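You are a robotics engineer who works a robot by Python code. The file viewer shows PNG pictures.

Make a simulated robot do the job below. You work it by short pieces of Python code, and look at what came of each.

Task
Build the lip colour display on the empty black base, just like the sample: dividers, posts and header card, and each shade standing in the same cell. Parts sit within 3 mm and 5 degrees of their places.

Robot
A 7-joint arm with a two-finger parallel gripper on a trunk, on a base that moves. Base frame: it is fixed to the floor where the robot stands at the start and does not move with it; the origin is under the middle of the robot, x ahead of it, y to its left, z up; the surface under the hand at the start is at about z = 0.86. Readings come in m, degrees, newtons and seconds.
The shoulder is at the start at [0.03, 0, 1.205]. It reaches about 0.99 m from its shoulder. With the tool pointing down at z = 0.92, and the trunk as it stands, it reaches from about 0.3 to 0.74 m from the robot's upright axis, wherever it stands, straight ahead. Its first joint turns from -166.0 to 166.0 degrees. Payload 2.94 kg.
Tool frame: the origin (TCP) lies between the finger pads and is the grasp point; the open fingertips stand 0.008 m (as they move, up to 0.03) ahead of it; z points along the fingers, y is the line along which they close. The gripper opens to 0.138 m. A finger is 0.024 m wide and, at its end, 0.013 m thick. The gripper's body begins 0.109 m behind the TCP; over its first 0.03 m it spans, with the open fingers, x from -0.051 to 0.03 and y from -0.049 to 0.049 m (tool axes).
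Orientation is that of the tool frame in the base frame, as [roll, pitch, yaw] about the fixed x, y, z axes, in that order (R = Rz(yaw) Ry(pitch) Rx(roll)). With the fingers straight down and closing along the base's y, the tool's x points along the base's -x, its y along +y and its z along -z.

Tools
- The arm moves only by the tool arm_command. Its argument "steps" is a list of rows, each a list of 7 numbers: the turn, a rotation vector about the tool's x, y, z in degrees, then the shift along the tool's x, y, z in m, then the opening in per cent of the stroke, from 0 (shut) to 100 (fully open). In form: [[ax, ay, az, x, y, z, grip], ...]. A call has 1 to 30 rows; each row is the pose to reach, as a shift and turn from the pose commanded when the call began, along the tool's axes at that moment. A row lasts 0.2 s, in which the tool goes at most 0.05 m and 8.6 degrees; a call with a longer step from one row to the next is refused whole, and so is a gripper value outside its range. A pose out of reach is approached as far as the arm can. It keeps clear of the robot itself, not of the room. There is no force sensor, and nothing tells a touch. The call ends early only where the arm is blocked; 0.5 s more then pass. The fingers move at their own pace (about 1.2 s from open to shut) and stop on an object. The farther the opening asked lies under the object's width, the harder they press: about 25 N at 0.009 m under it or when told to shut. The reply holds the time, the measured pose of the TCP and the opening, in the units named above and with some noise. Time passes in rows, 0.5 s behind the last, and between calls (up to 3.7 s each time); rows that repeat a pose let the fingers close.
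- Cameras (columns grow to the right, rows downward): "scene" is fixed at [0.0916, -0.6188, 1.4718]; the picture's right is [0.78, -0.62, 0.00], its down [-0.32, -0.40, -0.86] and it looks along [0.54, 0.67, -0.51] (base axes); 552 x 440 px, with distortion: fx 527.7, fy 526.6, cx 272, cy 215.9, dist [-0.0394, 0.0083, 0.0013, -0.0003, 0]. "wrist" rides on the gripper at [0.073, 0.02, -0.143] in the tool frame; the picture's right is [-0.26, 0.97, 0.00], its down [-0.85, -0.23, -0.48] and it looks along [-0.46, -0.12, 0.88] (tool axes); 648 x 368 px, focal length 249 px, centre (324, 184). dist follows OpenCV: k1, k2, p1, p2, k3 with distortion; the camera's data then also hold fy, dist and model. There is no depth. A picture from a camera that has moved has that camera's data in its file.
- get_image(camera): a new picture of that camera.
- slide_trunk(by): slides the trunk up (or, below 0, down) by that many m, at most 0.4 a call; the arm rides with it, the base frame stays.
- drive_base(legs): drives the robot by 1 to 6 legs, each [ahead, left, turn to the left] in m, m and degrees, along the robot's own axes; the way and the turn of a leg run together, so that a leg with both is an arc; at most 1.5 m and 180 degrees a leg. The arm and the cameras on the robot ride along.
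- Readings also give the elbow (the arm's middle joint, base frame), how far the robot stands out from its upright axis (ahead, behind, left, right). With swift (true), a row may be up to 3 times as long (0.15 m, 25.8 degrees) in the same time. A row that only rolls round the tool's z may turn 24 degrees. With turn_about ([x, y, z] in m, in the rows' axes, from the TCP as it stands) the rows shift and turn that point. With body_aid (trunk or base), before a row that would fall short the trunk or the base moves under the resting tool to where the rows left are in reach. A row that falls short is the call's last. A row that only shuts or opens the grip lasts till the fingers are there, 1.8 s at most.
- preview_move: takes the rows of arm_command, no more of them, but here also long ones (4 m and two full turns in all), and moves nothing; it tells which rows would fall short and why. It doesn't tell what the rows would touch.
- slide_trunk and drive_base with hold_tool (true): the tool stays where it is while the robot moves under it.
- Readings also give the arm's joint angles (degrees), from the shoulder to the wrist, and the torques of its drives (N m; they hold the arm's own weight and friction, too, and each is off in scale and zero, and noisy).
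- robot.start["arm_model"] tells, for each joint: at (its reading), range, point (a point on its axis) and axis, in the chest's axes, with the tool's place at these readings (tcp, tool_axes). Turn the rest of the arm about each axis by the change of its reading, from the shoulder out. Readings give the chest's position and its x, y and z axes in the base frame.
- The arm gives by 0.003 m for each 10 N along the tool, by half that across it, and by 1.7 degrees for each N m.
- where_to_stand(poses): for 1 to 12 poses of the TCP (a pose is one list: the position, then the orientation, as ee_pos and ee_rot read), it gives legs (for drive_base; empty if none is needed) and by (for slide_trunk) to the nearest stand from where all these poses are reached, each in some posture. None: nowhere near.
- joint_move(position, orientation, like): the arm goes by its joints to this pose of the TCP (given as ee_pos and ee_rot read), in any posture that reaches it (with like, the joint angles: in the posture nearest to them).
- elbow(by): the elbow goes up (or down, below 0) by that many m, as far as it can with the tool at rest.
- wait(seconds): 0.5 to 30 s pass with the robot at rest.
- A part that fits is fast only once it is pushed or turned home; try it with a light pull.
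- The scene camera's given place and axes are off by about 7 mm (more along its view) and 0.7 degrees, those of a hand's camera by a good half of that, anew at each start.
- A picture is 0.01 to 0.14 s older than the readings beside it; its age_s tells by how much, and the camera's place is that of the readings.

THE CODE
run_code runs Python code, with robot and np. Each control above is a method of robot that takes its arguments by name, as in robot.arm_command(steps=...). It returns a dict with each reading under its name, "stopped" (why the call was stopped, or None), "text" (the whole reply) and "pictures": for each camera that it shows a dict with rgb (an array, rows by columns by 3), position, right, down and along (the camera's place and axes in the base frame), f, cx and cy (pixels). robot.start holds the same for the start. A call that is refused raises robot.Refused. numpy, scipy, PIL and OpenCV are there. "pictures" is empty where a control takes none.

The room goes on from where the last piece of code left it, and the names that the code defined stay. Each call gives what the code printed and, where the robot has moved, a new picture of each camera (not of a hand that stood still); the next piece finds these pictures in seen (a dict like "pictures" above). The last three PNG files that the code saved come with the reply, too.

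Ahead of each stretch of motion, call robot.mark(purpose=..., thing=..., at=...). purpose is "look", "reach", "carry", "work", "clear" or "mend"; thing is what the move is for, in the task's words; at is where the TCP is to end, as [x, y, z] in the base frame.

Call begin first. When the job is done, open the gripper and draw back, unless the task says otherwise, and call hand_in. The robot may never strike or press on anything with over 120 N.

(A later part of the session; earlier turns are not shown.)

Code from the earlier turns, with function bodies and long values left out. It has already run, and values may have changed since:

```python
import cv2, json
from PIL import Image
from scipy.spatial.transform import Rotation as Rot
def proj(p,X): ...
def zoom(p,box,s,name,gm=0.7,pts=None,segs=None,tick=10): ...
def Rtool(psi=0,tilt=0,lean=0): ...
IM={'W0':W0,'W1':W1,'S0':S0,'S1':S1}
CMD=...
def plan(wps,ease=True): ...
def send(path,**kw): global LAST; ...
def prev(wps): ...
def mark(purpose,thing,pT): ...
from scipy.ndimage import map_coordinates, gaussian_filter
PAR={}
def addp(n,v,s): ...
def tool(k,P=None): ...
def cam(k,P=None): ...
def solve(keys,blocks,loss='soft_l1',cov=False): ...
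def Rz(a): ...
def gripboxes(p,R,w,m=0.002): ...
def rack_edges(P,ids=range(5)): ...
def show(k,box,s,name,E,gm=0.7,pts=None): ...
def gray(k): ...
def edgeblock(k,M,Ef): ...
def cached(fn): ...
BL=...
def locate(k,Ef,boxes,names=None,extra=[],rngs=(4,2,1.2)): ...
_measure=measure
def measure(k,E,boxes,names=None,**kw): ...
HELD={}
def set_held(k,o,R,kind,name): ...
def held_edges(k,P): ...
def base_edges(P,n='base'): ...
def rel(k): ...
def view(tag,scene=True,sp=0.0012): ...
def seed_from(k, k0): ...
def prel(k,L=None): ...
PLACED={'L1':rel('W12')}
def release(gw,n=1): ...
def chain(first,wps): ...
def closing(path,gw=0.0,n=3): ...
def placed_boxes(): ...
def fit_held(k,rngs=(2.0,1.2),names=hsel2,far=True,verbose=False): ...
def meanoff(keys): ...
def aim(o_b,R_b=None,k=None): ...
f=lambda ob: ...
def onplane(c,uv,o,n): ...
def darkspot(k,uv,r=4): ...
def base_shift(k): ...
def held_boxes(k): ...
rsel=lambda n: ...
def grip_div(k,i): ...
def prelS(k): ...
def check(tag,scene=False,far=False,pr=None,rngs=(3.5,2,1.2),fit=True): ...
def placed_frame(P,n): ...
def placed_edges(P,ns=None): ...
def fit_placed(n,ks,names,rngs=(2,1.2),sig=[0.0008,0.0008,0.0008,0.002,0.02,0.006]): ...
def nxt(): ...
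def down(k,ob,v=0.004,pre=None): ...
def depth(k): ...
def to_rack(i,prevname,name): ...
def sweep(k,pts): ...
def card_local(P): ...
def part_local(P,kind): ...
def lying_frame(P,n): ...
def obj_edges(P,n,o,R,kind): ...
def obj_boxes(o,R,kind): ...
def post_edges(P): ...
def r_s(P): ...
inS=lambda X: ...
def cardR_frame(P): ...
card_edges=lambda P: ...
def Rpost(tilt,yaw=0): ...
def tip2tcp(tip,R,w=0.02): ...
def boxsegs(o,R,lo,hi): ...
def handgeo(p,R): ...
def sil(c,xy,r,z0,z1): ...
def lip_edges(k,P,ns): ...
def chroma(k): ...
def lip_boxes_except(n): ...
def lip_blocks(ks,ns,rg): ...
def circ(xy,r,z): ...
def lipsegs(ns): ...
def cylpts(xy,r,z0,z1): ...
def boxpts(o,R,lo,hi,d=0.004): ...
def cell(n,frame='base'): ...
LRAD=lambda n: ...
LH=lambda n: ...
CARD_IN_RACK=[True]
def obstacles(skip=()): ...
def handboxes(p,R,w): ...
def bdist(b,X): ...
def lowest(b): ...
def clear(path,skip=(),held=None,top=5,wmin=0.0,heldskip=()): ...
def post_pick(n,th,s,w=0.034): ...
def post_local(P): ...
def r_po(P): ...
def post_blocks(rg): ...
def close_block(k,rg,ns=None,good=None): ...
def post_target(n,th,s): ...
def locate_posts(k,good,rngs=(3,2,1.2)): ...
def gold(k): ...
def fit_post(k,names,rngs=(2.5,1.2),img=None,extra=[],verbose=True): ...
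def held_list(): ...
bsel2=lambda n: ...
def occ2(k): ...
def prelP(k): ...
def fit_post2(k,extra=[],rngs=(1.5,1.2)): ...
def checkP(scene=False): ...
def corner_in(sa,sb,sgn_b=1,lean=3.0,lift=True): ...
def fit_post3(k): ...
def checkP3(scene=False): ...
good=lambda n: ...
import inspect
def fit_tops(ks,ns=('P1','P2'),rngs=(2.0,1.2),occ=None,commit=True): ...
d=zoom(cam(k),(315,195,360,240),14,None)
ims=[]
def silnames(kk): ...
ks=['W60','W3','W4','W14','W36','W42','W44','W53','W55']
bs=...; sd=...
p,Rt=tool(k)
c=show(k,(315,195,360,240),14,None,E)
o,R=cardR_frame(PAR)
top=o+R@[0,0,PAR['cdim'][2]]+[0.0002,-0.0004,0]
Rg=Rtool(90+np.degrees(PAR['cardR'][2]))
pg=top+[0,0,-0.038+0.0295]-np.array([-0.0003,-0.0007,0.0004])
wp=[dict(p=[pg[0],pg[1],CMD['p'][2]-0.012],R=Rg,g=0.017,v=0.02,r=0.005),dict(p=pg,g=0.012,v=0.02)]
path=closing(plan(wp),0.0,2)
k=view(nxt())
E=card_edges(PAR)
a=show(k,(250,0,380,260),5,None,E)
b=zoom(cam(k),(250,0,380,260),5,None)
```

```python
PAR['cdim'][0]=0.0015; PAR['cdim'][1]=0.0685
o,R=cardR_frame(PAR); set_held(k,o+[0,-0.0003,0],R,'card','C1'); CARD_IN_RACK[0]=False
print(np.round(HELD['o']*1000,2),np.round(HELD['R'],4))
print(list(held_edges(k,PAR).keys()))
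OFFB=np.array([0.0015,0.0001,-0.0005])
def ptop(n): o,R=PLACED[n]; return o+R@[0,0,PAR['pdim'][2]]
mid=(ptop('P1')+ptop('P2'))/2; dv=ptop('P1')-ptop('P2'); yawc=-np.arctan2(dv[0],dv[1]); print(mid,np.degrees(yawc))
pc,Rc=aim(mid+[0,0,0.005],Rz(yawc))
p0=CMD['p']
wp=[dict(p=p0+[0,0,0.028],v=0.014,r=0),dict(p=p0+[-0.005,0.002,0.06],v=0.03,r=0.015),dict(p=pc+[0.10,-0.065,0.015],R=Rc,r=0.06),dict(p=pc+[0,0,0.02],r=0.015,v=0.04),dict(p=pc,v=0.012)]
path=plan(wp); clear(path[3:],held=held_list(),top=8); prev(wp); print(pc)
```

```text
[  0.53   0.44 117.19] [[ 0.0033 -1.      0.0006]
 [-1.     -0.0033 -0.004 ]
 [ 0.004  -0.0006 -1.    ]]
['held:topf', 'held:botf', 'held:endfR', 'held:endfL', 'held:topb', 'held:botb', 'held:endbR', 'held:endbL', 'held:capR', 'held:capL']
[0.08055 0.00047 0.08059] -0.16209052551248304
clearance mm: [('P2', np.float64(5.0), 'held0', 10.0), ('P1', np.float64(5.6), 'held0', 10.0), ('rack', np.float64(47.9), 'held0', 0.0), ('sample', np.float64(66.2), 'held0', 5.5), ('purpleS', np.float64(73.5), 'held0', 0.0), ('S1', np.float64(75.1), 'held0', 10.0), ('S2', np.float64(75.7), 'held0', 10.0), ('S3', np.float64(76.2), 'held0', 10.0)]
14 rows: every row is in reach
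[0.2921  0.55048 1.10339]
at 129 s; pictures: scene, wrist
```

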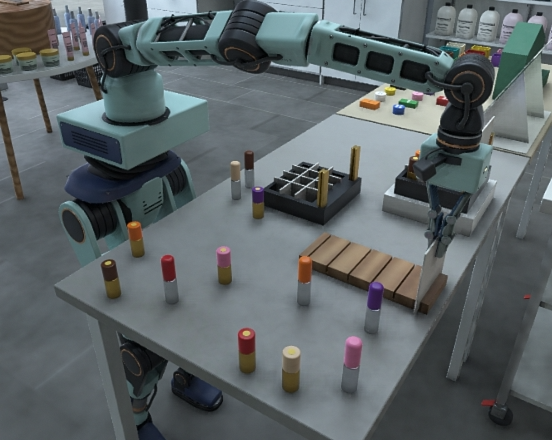

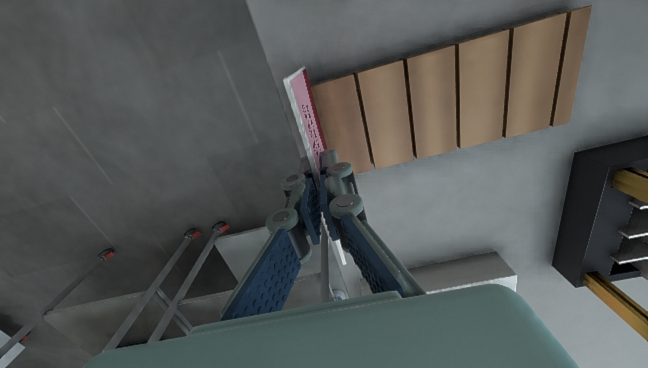

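```python
mark('carry','header card',pc); send(path)
k=view(nxt()); locate(k,base_edges,occ2,bsel2); print(k,BL[k](PAR,True))
E={**held_edges(k,PAR),**placed_edges(PAR,['P1','P2'])}
a=show(k,(270,40,340,110),11,None,E); b=zoom(cam(k),(270,40,340,110),11,None); Image.fromarray(np.hstack([a,b])).save('a.png')
a=show(k,(310,160,380,290),8,None,E); b=zoom(cam(k),(310,160,380,290),8,None); Image.fromarray(np.hstack([a,b])).save('b.png')
ks='S'+k[1:]
a=show(ks,(300,60,390,200),7,None,E); b=zoom(cam(ks),(300,60,390,200),7,None); Image.fromarray(np.hstack([a,b])).save('c.png')
```

```text
t 131.8 stop None cmd [0.2921  0.55048 1.10339] err mm [ 0.1 -0.8 -0.6] deg [-0.05  0.17 -0.01] w 0.0029 q [20.7, 29.8, 60.3, 104.6, -29.1, 62.8, -39.9] tq [0.7, -12.46, 4.24, -5.01, 0.07, 0.0, 0.16] chestz 1.2038 {"joints allow a turn about the tool's z of": [230.0, -160.0]}
W62 tool [0.29217 0.54991 1.1022 ] minus cmd mm [ 0.07 -0.57 -1.2 ] deg [ 0.07  0.05 -0.05] sd [0.22 0.22 0.22 0.94 0.96 0.68] read-cmd [0.57 0.14 0.49]
W62 {'base:iB': (-0.2, 33), 'base:iF': (0.05, 43), 'base:iL': (-0.19, 26), 'base:iR': (-0.44, 34), 'base:oF': (0.1, 50), 'base:oL': (0.08, 30), 'base:oR': (0.55, 48)}
at 132 s; pictures: scene, wrist, a.png, b.png, c.png
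```

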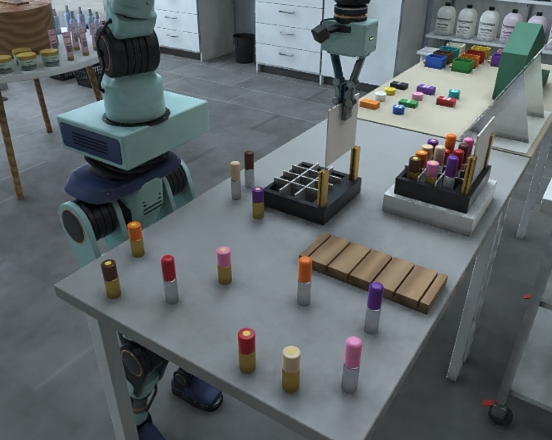

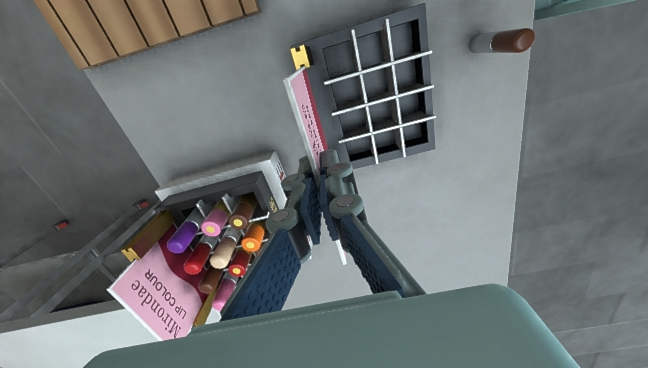

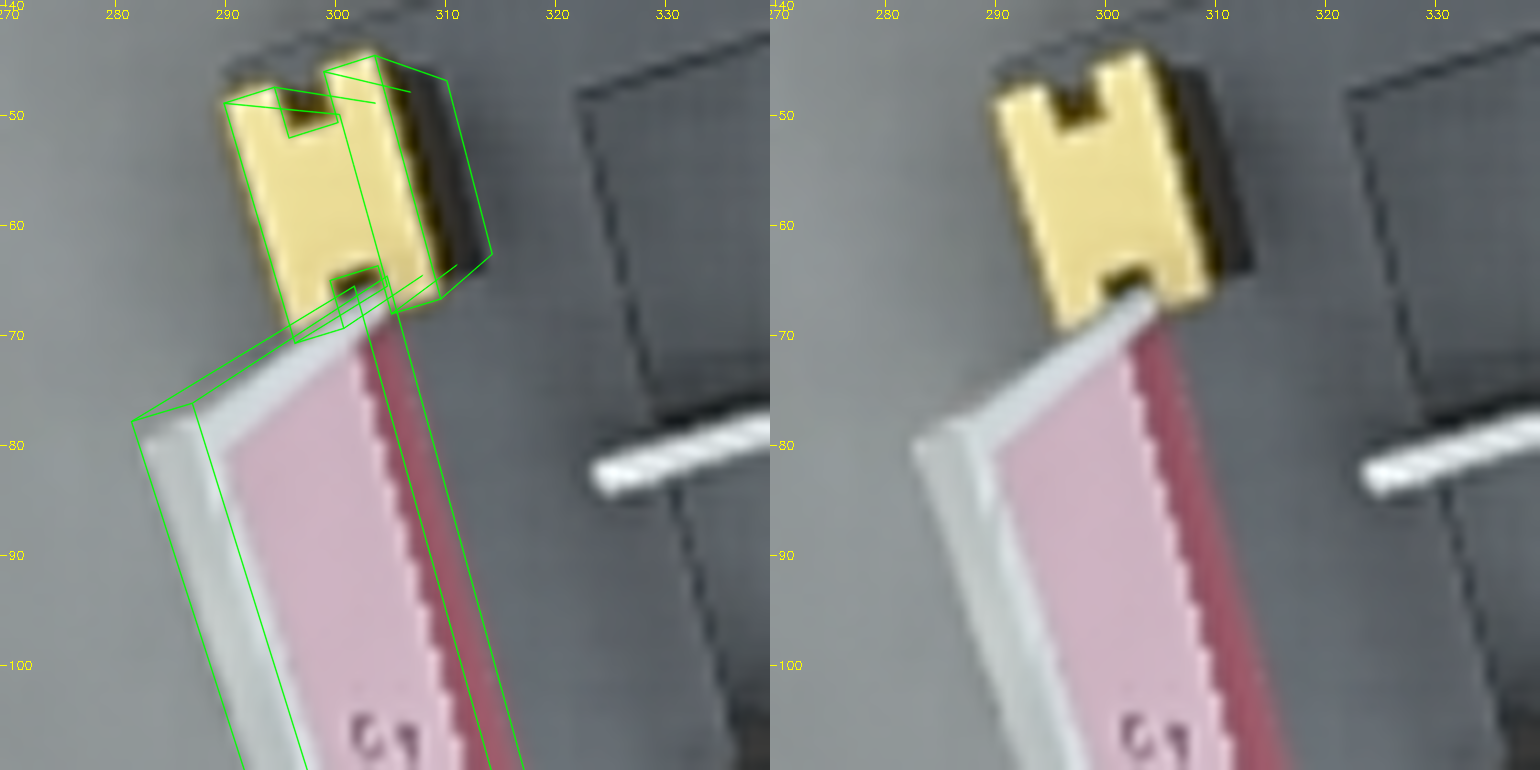

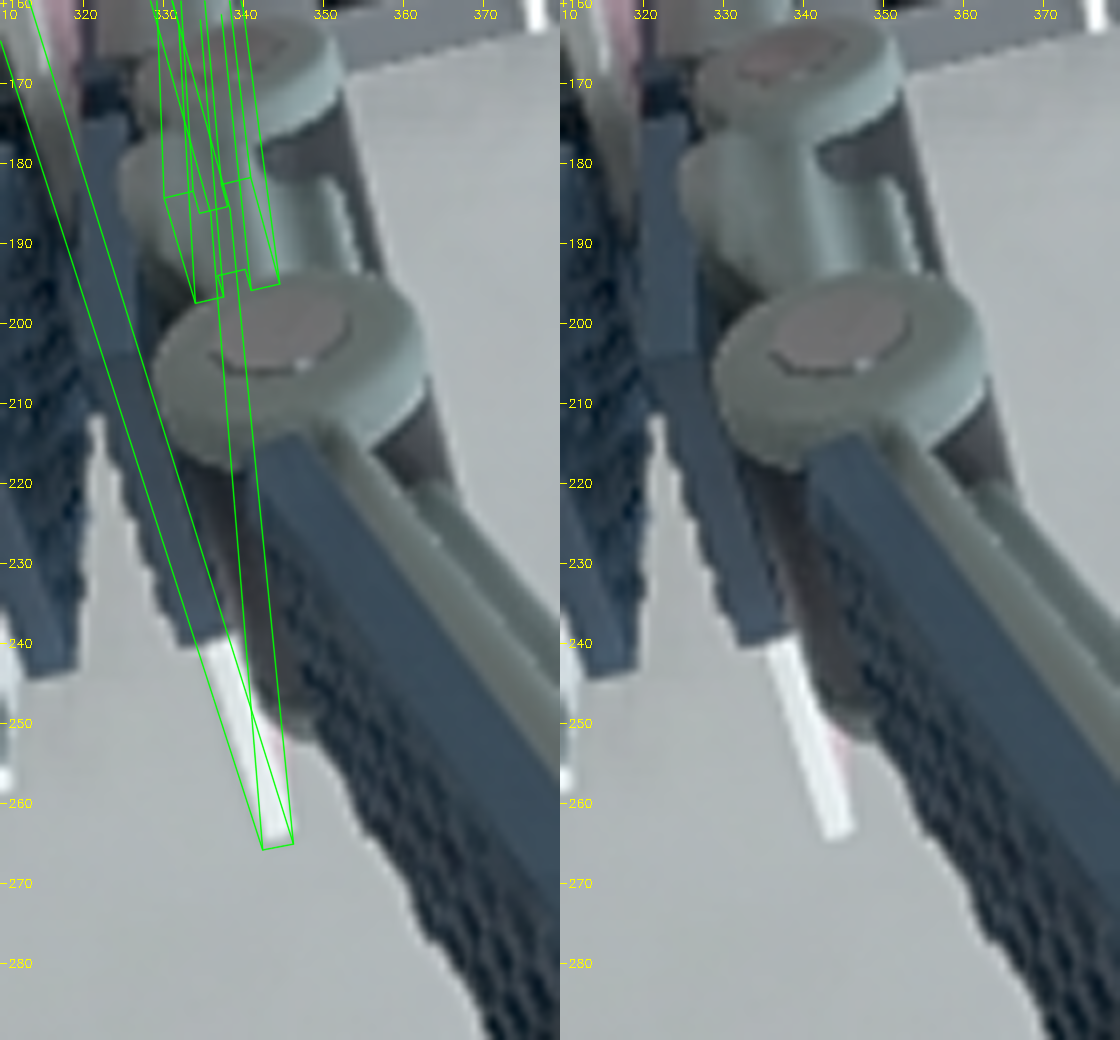

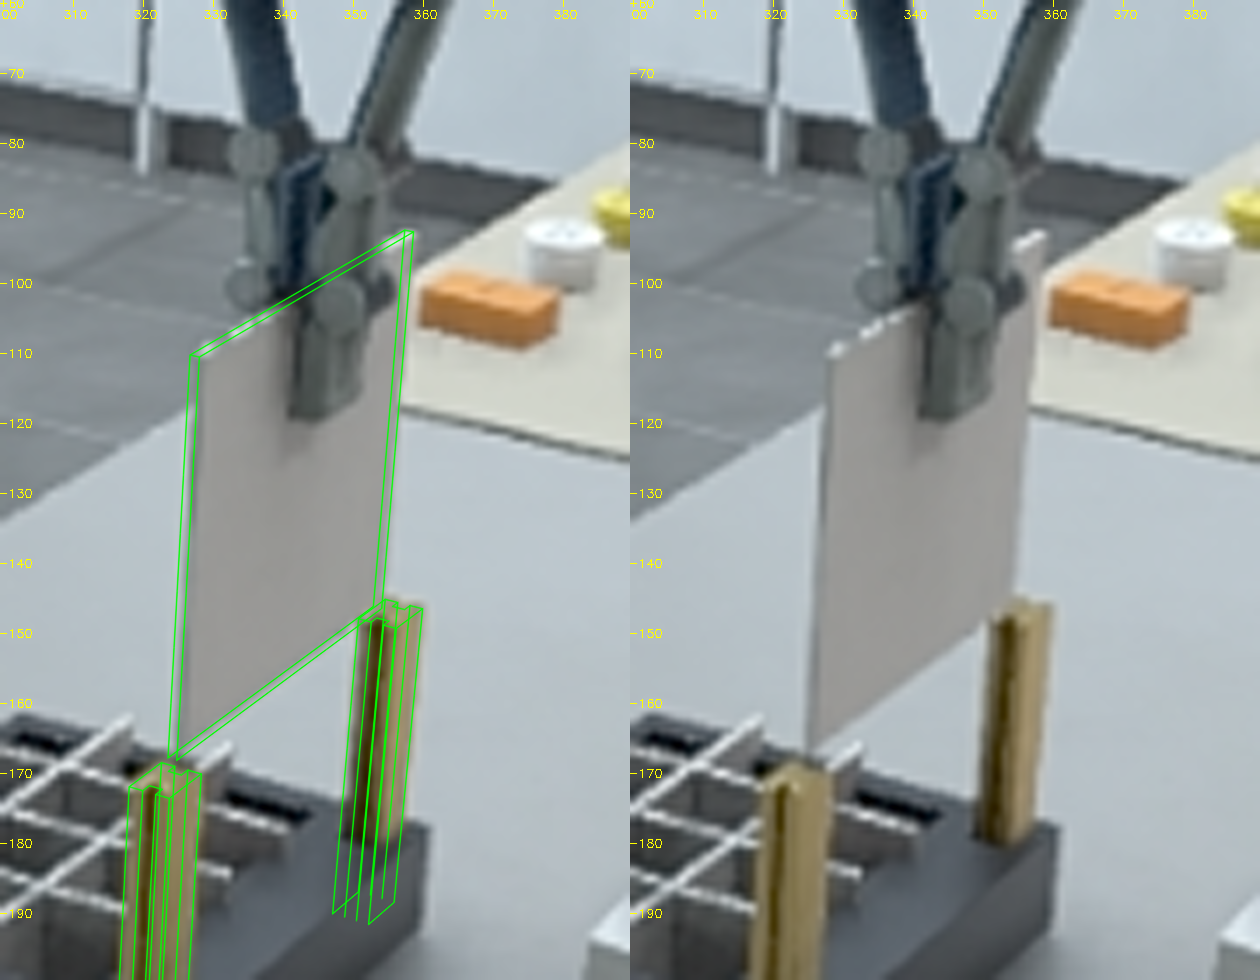

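```python
c=cam(k); G=gray(k); F=IM[k]['f32'] if 'f32' in IM[k] else IM[k]['rgb']
E=held_edges(k,PAR)
def profile(k,A,B,t0,t1,w=7,n=40):
    c=cam(k); F=IM[k]['f32'].astype(np.float32); X=A+np.linspace(t0,t1,n)[:,None]*(B-A); uv=proj(c,X); tg=uv[-1]-uv[0]; tg/=np.linalg.norm(tg); nr=np.array([-tg[1],tg[0]]); s=np.arange(-w,w+.01,0.25)
    Q=uv[:,None,:]+s[None,:,None]*nr; return s,np.stack([map_coordinates(F[...,i],[Q[...,1],Q[...,0]],order=1).mean(0) for i in range(3)],1)
def plotp(prs,name):
    ims=[]
    for lab,(s,pr) in prs:
        im=np.full((270,720,3),255,np.uint8); X=lambda v:(v-s[0])/(s[-1]-s[0])*700+10
        for v in np.arange(np.ceil(s[0]),s[-1]+.01): cv2.line(im,(int(X(v)),0),(int(X(v)),260),(0,0,0) if v==0 else (220,220,220),1); cv2.putText(im,str(int(v)),(int(X(v))-5,268),0,0.35,(0,0,0),1)
        for i,col in enumerate([(255,0,0),(0,160,0),(0,0,255)]): cv2.polylines(im,[np.stack([X(s),258-pr[:,i]],1).astype(np.int32)],False,col,1,cv2.LINE_AA)
        cv2.putText(im,lab,(15,15),0,0.5,(0,0,0),1); ims.append(im)
    if len(ims)%2: ims.append(np.full_like(ims[0],255))
    Image.fromarray(np.vstack([np.hstack(ims[i:i+2]) for i in range(0,len(ims),2)])).save(name)
plotp([('topb near',profile(k,*E['held:topb'],0.02,0.15,9)),('topb mid',profile(k,*E['held:topb'],0.2,0.32,9)),('topb far',profile(k,*E['held:topb'],0.9,0.98,9)),('botf near',profile(k,*E['held:botf'],0.04,0.2)),('botf mid',profile(k,*E['held:botf'],0.35,0.6)),('endbR',profile(k,*E['held:endbR'],0.65,0.85))],'a.png')
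```

```text
at 132 s; pictures: a.png
```

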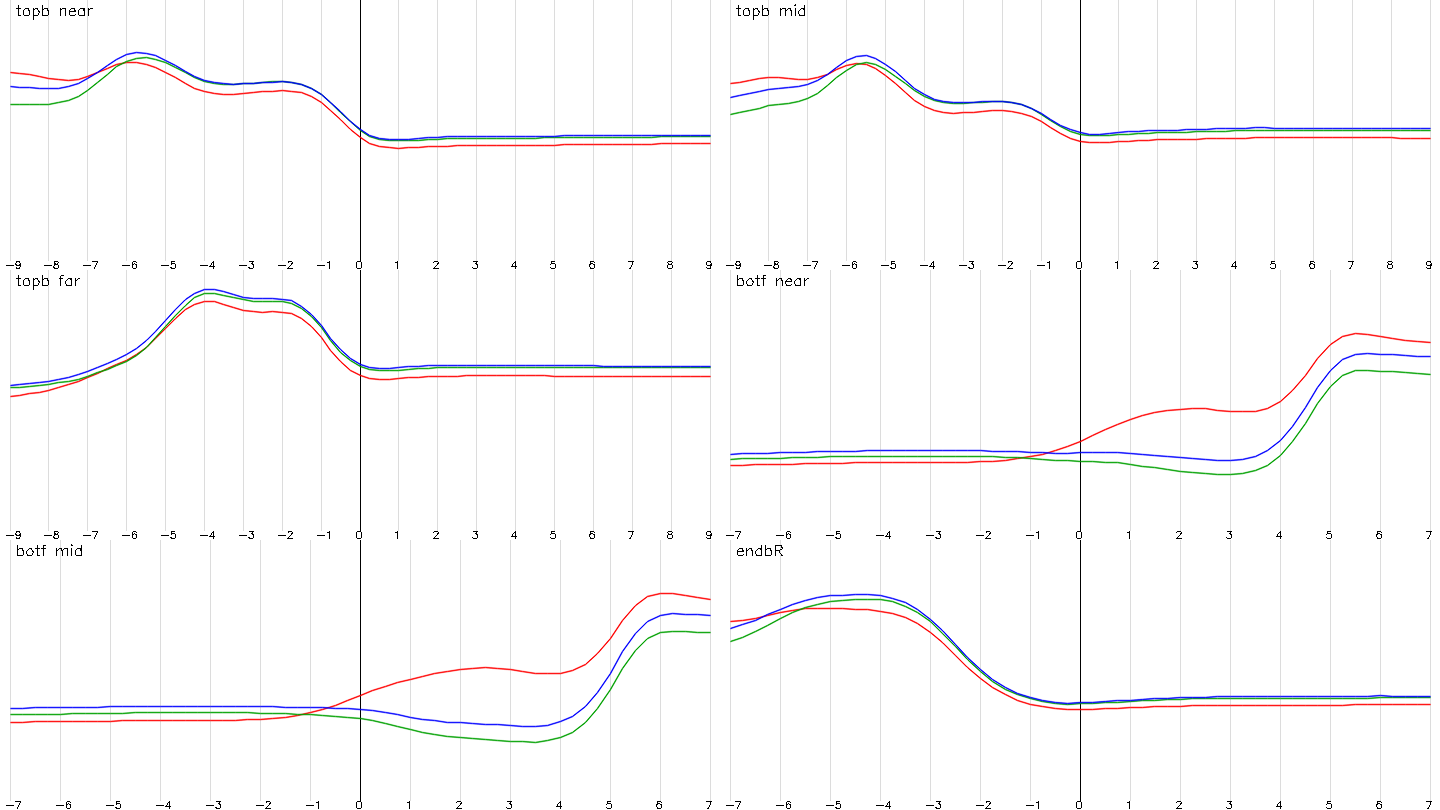

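```python
def redness(k):
    w=IM[k]
    if 'rd_' not in w: f=w['f32']; w['rd_']=(f[...,0]-0.5*(f[...,1]+f[...,2])).astype(np.float32)*2
    return w['rd_']
def card_meas(k,rg):
    E=held_edges(k,PAR); M=[]
    m=_measure(k,E,[],names=lambda n:n=='held:topb',rng=rg,step=1.5,pol=lambda n:-1); M+=[x for x in m if x[1]<0.33 or x[1]>0.87]
    m=_measure(k,E,[],names=lambda n:n=='held:topf',rng=min(rg,1.0),step=1.5,pol=lambda n:-1); M+=[x for x in m if x[1]<0.33]
    M+=_measure(k,E,[],names=lambda n:n=='held:capL',rng=rg,trim=0.7,step=0.4,pol=lambda n:1)
    M+=_measure(k,E,[],names=lambda n:n=='held:capR',rng=rg,trim=0.9,step=0.6,pol=lambda n:-1)
    m=_measure(k,E,[],names=lambda n:n=='held:endfR',rng=rg,step=0.8,trim=1.5,pol=lambda n:-1); M+=[x for x in m if 0.45<x[1]<0.88]
    m=_measure(k,E,[],names=lambda n:n=='held:botf',rng=2.0,img=redness(k),pol=lambda n:1); M+=[(x[0],x[1],x[2],x[3],0.4) for x in m if 0.05<x[1]<0.62]
    return M
PAR['cdim'][:]=[0.00105,0.0675,0.1258]; addp('cdim',PAR['cdim'],[0.0002,0.002,0.0015])
HELD['o']=HELD['o']+[0,0,-0.0008]; addp('held',np.zeros(6),[0.0015,0.0008,0.001,0.006,0.005,0.01])
ks='S'+k[1:]
addp('sshift',np.zeros(2),[1,1])
def sblock(ks,M,Ef):
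    b=edgeblock(ks,M,Ef); nr=np.array([m[3] for m in M]); ns=[m[0] for m in M]; sg=np.array([m[4]*np.sqrt(max(1,ns.count(m[0])/10)) for m in M])
    return lambda P,raw=False: b(P,True) if raw else b(P)+(nr@P['sshift']*500)/sg
addp('sshift',np.zeros(2),[0.002,0.002])
Ef=lambda P:held_edges(k,P)
Es=lambda P:{**held_edges(k,P),**placed_edges(P,['P1','P2']),**base_edges(P)}
for rg in(2.5,1.5,1.2):
    b1=edgeblock(k,card_meas(k,rg),Ef)
    sn=['held:botb','held:endbL','held:endfR','held:topf','P1:lbL','P1:lfR','P2:lbL','P2:lfR','P1:capebL','P1:capefL','P1:topf','P2:topf','base:oB','base:oL','base:tB','base:tR']
    Ms=measure(ks,Es(PAR),gripboxes(*tool(k),0.003,m=0.002),names=lambda n:n in sn,rng=min(rg,1.5))
    b2=sblock(ks,Ms,cached(Es))
    sd=solve(['held','cdim','sshift'],[b1,b2],loss='cauchy')
print(np.round(PAR['held']*1000,2),PAR['cdim'],PAR['sshift']*500,{a:np.round(b*1000,2) for a,b in sd.items()}); print(b1(PAR,True)); print(b2(PAR,True))
E={**held_edges(k,PAR),**placed_edges(PAR,['P1','P2'])}
a=show(k,(270,40,320,90),14,None,E); b=show(k,(320,230,370,280),14,None,E); Image.fromarray(np.hstack([a,b])).save('a.png')
def cardrep(k):
    o,R=rel(k); t,w,h=PAR['cdim']
    for n,s in(('P2',-1),('P1',1)):
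        c=o+R@[0,s*w,0]; T=ptop(n); gb=T[1]-s*(PAR['pdim'][1]-PAR['pdim'][4])
        print(n,'corner-groove da %.2f  gap to groove bottom %.2f  above top %.2f'%((c[0]-T[0])*1000,s*(gb-c[1])*1000,(c[2]-T[2])*1000))
    print('card',np.round(o*1000,2),np.round(Rot.from_matrix(R).as_rotvec(degrees=True),2))
cardrep(k)
```

```text
[ 0.01 -0.07 -0.39  0.67  0.01 -2.34] [0.00114 0.06776 0.12504] [ 0.2447 -0.1044] {'held': array([0.19, 0.11, 0.27, 1.03, 1.63, 0.94]), 'cdim': array([0.03, 0.16, 0.35]), 'sshift': array([0.07, 0.09])}
{'held:botf': (0.18, 28), 'held:capL': (-0.13, 3), 'held:capR': (-0.13, 4), 'held:endfR': (-0.01, 11), 'held:topb': (0.05, 58), 'held:topf': (-0.01, 42)}
{'P1:lbL': (-0.22, 12), 'P1:lfR': (-0.39, 15), 'P2:lbL': (-0.32, 12), 'P2:lfR': (0.13, 9), 'P2:topf': (0.33, 2), 'base:oB': (0.1, 11), 'base:oL': (0.07, 21), 'base:tB': (-0.01, 18), 'base:tR': (-0.07, 24), 'held:botb': (-0.05, 11), 'held:endbL': (-0.49, 14), 'held:endfR': (-0.34, 21), 'held:topf': (0.4, 5)}
P2 corner-groove da -1.32  gap to groove bottom 1.64  above top 5.10
P1 corner-groove da -1.47  gap to groove bottom 2.73  above top 5.88
card [79.15 -0.08 86.08] [ 0.06 -0.02 -0.12]
at 132 s; pictures: a.png
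```

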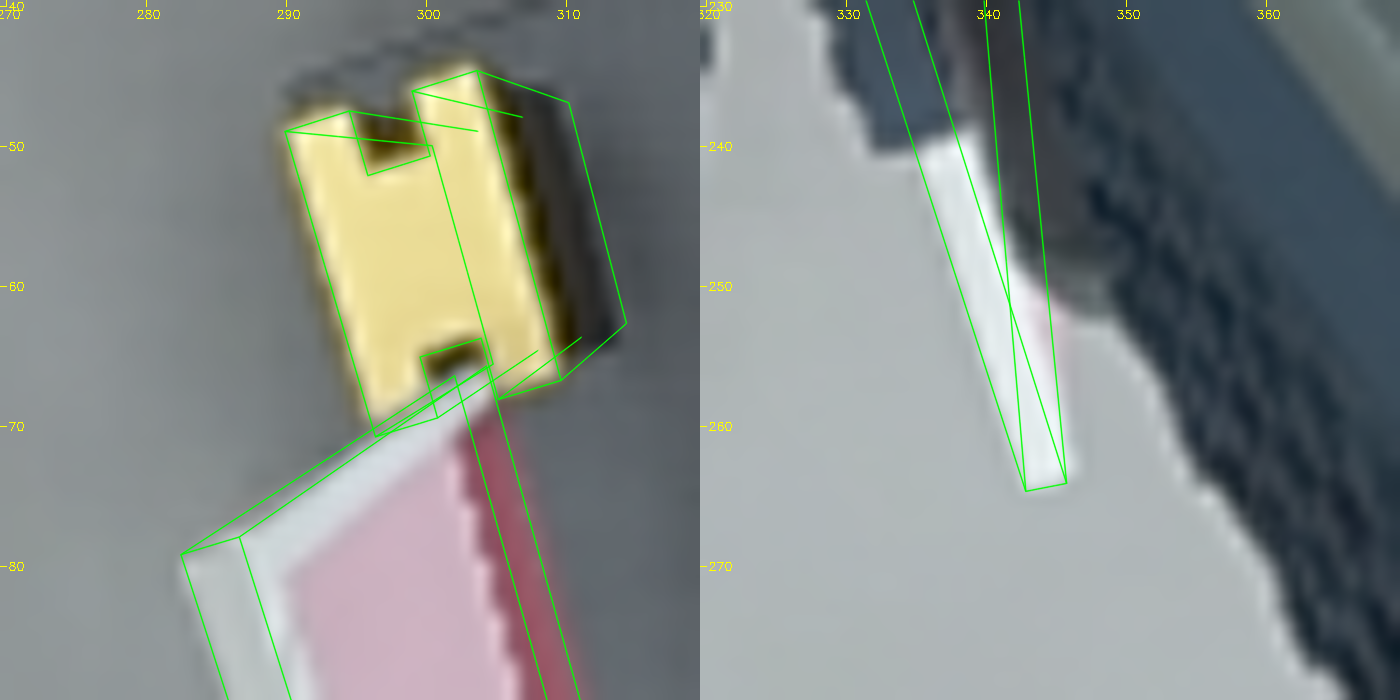

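```python
fit_tops([k],ns=('P2',),occ=lambda k:held_boxes(k),commit=False)
OFFB=np.array([0.0004,-0.0003,-0.0008])
tgt=np.array([mid[0]+0.0002,mid[1]-0.0003,0.0809+0.0015])
p,_=aim(tgt,None,k); print(np.round((p-CMD['p'])*1000,2))
mark('carry','header card',p); send([(p,CMD['R'],0.0)])
k0=k; k=view(nxt()); seed_from(k,k0); locate(k,base_edges,occ2,bsel2); fit_tops([k],ns=('P2',),occ=lambda k:held_boxes(k),commit=False); cardrep(k)
E={**held_edges(k,PAR),**placed_edges(PAR,['P1','P2'])}
a=show(k,(275,35,325,85),14,None,E); b=zoom(cam(k),(275,35,325,85),14,None); Image.fromarray(np.hstack([a,b])).save('a.png')
```

```text
P2 top [ 80.25 -75.56  80.88] yaw 0.11 sd [0.05 0.06 0.2  6.39] [{'P2:capdL': (-0.01, 2), 'P2:capdR': (0.01, 2), 'P2:capebR': (-0.06, 2), 'P2:capefL': (-0.12, 2), 'P2:capefR': (0.06, 2), 'P2:capgbR': (-0.03, 2), 'P2:capgfL': (-0.27, 2), 'P2:capgfR': (-0.05, 2), 'P2:topb': (0.01, 20), 'P2:topf': (-0.01, 20)}]
[ 1.26 -0.02 -4.07]
t 132.2 stop None cmd [0.29336 0.55046 1.09932] err mm [ 0.9 -0.2 -0.1] deg [ 0.05  0.27 -0.11] w 0.0029 q [20.2, 30.3, 59.9, 104.7, -29.6, 62.4, -39.6] tq [0.2, -12.66, 4.11, -4.76, -0.06, -0.04, 0.21] chestz 1.2038 {"joints allow a turn about the tool's z of": [230.0, -160.0]}
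W63 tool [0.29353 0.55041 1.09904] minus cmd mm [ 0.16 -0.05 -0.29] deg [-0.02  0.15 -0.04] sd [0.21 0.22 0.22 0.94 0.96 0.68] read-cmd [ 0.46  1.51 -0.68]
P2 top [ 80.48 -75.31  80.87] yaw 0.0 sd [0.05 0.06 0.2  6.16] [{'P2:capdL': (-0.05, 2), 'P2:capdR': (-0.02, 2), 'P2:capebR': (-0.06, 2), 'P2:capefL': (-0.16, 2), 'P2:capefR': (0.12, 2), 'P2:capgbR': (-0.01, 2), 'P2:capgfL': (-0.02, 2), 'P2:capgfR': (-0.09, 2), 'P2:topb': (0.02, 20), 'P2:topf': (-0.01, 21)}]
P2 corner-groove da -0.16  gap to groove bottom 1.95  above top 2.04
P1 corner-groove da -0.33  gap to groove bottom 2.42  above top 2.62
card [80.31  0.23 82.92] [-0.03  0.08 -0.11]
at 132 s; pictures: scene, wrist, a.png
```

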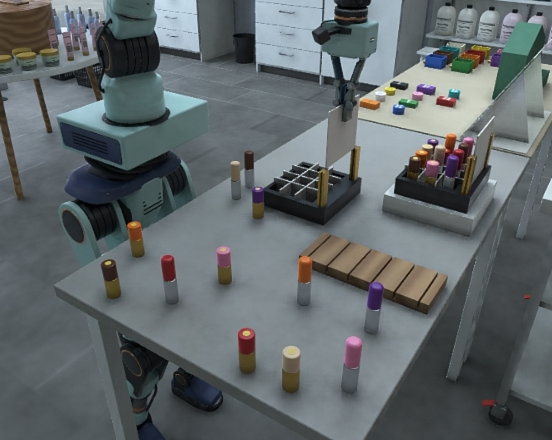

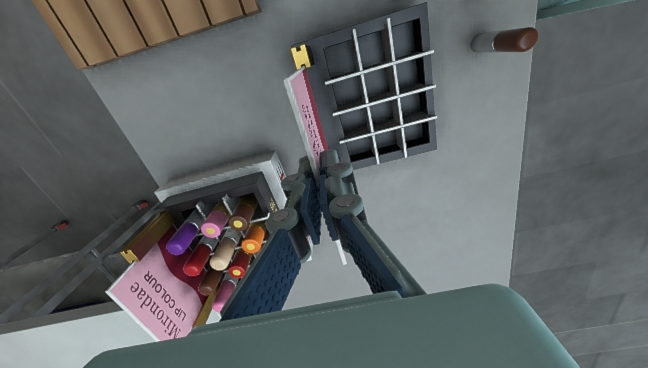

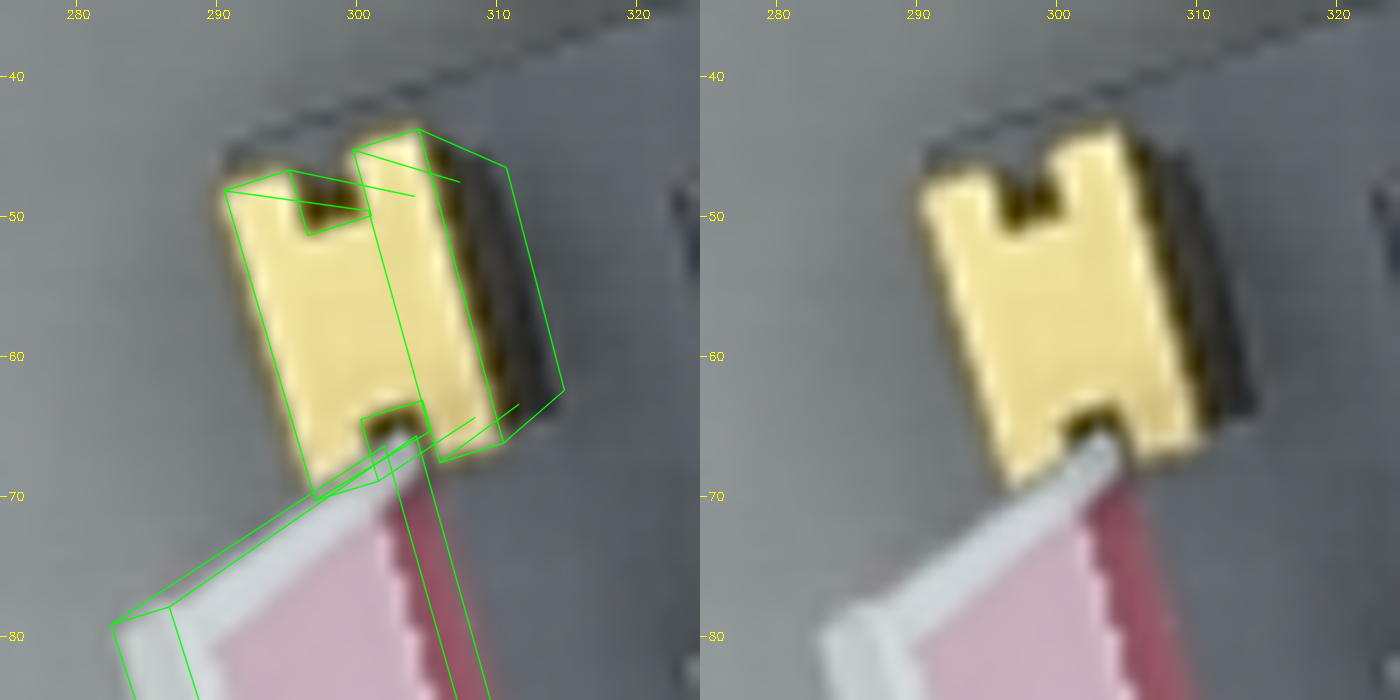

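```python
p=CMD['p']+[0.0001,0,-0.007]
mark('carry','header card',p); send([(p,CMD['R'],0.0)])
k0=k; k=view(nxt()); seed_from(k,k0); locate(k,base_edges,occ2,bsel2); fit_tops([k],ns=('P2',),occ=lambda k:held_boxes(k),commit=False); cardrep(k)
b1=edgeblock(k,card_meas(k,1.5),lambda P:held_edges(k,P)); print(b1(PAR,True))
E={**held_edges(k,PAR),**placed_edges(PAR,['P1','P2'])}
a=show(k,(275,35,325,85),14,None,E); b=zoom(cam(k),(275,35,325,85),14,None); Image.fromarray(np.hstack([a,b])).save('a.png')
ks='S'+k[1:]
a=zoom(cam('S63'),(305,120,375,195),10,None); b=zoom(cam(ks),(305,120,375,195),10,None); Image.fromarray(np.hstack([a,b])).save('c.png')
```

```text
t 132.8 stop None cmd [0.29346 0.55046 1.09232] err mm [-0.8  0.1 -0.1] deg [-0.16  0.26 -0.01] w 0.0029 q [19.8, 30.7, 59.3, 105.2, -30.1, 61.5, -39.2] tq [0.09, -12.98, 3.76, -4.9, -0.11, -0.08, 0.22] chestz 1.2038 {"joints allow a turn about the tool's z of": [240.0, -160.0]}
W64 tool [0.2935  0.55028 1.0914 ] minus cmd mm [ 0.04 -0.18 -0.92] deg [-0.16  0.11 -0.04] sd [0.21 0.21 0.21 0.94 0.96 0.67] read-cmd [0.41 0.25 0.02]
P2 top [ 80.36 -75.25  80.87] yaw -0.06 sd [0.05 0.06 0.2  6.12] [{'P2:capdL': (-0.13, 2), 'P2:capdR': (0.02, 2), 'P2:capebR': (-0.1, 2), 'P2:capefL': (-0.12, 2), 'P2:capefR': (0.11, 2), 'P2:capgbR': (-0.03, 2), 'P2:capgfL': (-0.09, 2), 'P2:capgfR': (-0.06, 2), 'P2:topb': (0.01, 20), 'P2:topf': (-0.0, 21)}]
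P2 corner-groove da -0.10  gap to groove bottom 1.53  above top -5.42
P1 corner-groove da -0.27  gap to groove bottom 2.84  above top -5.19
card [80.36 -0.19 75.28] [-0.17  0.04 -0.11]
{'held:botf': (0.17, 28), 'held:capL': (-0.12, 3), 'held:capR': (0.03, 4), 'held:endfR': (-0.02, 11), 'held:topb': (0.08, 58), 'held:topf': (0.02, 42)}
at 133 s; pictures: scene, wrist, a.png, c.png
```

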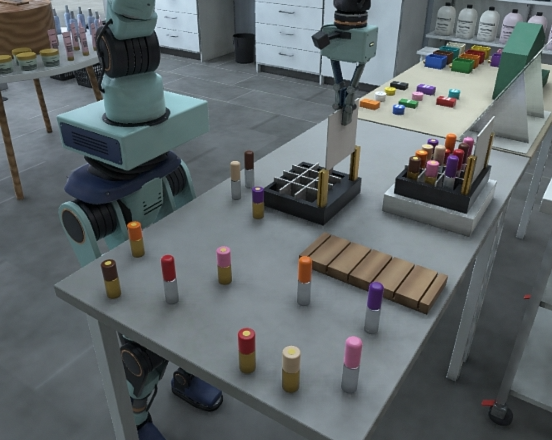

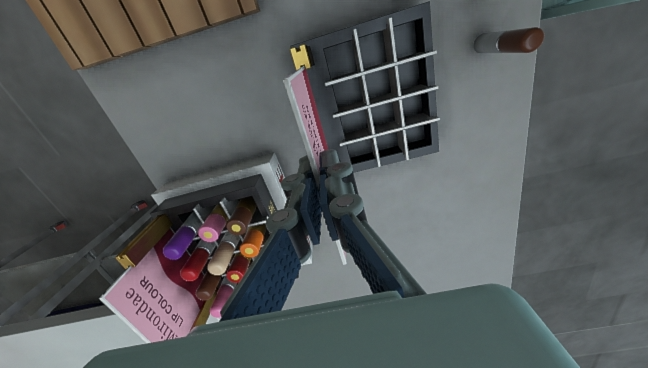

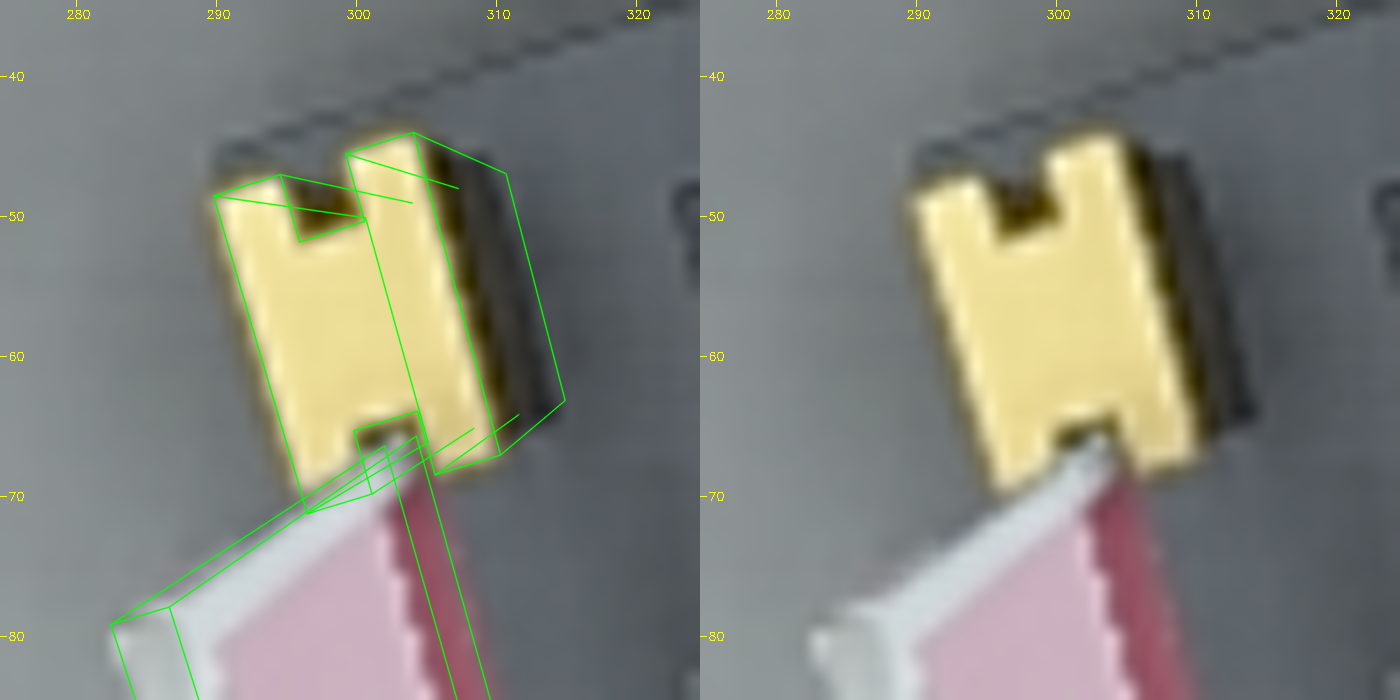

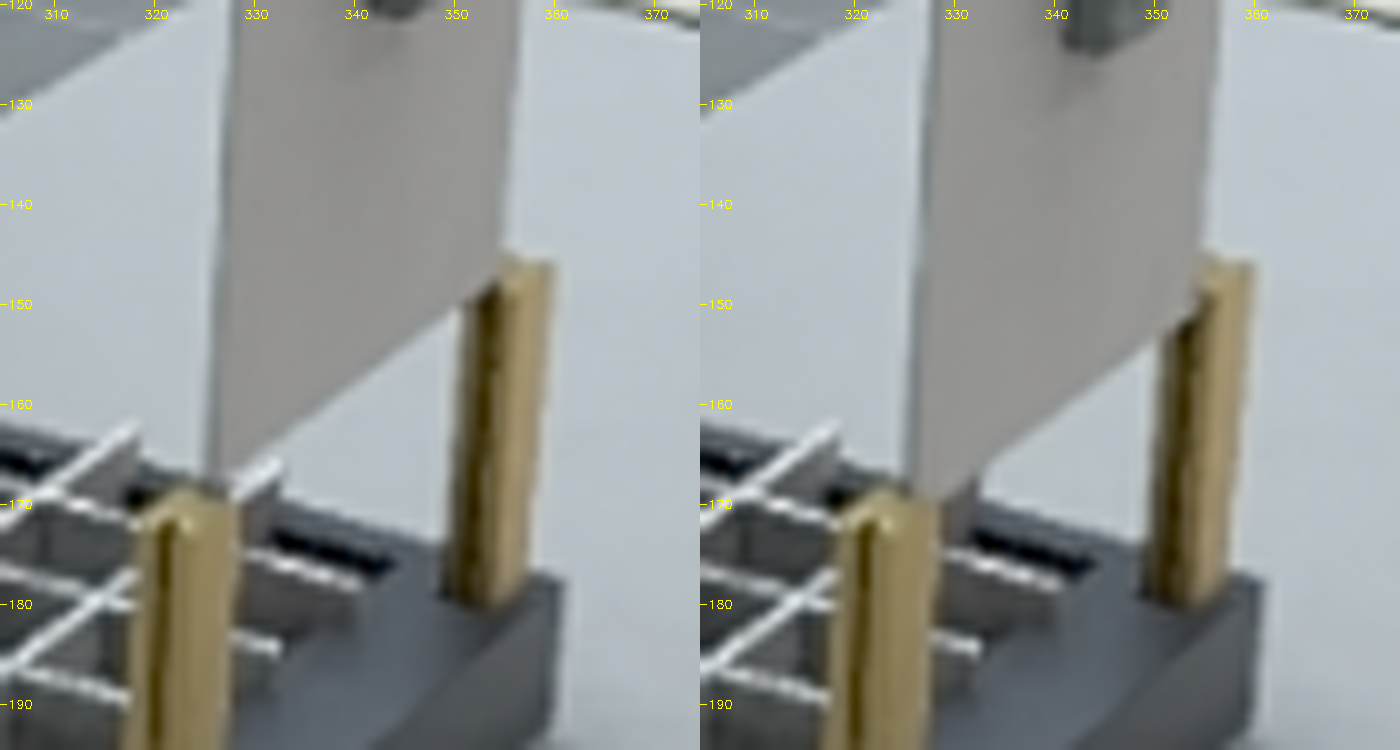

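```python
OFFB=np.array([0.0006,-0.0001,-0.0006])
p,_=aim([0.0804,0.0002,-0.0004],None,k); print(np.round((p-CMD['p'])*1000,2))
path=plan([dict(p=p+[0,0,0.006],v=0.014,r=0),dict(p=p,v=0.004)]); print(len(path))
mark('carry','header card',p); send(path)
k0=k; k=view(nxt()); seed_from(k,k0); locate(k,base_edges,occ2,bsel2); fit_tops([k],ns=('P2',),occ=lambda k:held_boxes(k),commit=False); cardrep(k)
b1=edgeblock(k,card_meas(k,1.5),lambda P:held_edges(k,P)); print(b1(PAR,True))
E={**held_edges(k,PAR),**placed_edges(PAR,['P1','P2'])}
a=show(k,(270,30,330,90),12,None,E); b=zoom(cam(k),(270,30,330,90),12,None); Image.fromarray(np.hstack([a,b])).save('a.png')
ks='S'+k[1:]
a=show(ks,(305,115,375,215),9,None,E); b=zoom(cam(ks),(305,115,375,215),9,None); Image.fromarray(np.hstack([a,b])).save('c.png')
```

```text
[ -0.53   0.3  -76.  ]
8
t 134.6 stop None cmd [0.29293 0.55077 1.01632] err mm [-1.  -0.7  1.1] deg [-0.16  0.26 -0.01] w 0.0029 q [15.1, 37.3, 53.2, 109.3, -37.8, 52.7, -33.5] tq [0.35, -12.05, 4.34, -3.08, 0.13, -0.14, 0.18] chestz 1.2052 {"joints allow a turn about the tool's z of": [290.0, -160.0]}
W65 tool [0.29361 0.551   1.01654] minus cmd mm [0.68 0.23 0.22] deg [-0.03  0.07 -0.02] sd [0.13 0.13 0.16 0.88 0.94 0.59] read-cmd [1.   0.24 0.58]
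P2 top [ 80.48 -75.5   80.67] yaw -0.14 sd [0.04 0.03 0.19 3.58] [{'P2:capdL': (-0.14, 4), 'P2:capdR': (-0.0, 4), 'P2:capebR': (-0.22, 4), 'P2:capefL': (-0.41, 4), 'P2:capefR': (0.06, 4), 'P2:capgbL': (0.16, 3), 'P2:capgbR': (-0.06, 4), 'P2:capgfL': (0.02, 4), 'P2:capgfR': (0.05, 4), 'P2:topb': (0.1, 31), 'P2:topf': (-0.07, 31)}]
P2 corner-groove da 0.12  gap to groove bottom 2.52  above top -80.44
P1 corner-groove da -0.10  gap to groove bottom 1.85  above top -79.89
card [80.56  0.8   0.42] [-0.04 -0.   -0.09]
{'held:botf': (0.32, 28), 'held:capL': (-0.12, 3), 'held:capR': (-0.27, 4), 'held:endfR': (0.22, 10), 'held:topb': (-0.08, 58), 'held:topf': (-0.18, 41)}
at 135 s; pictures: scene, wrist, a.png, c.png
```

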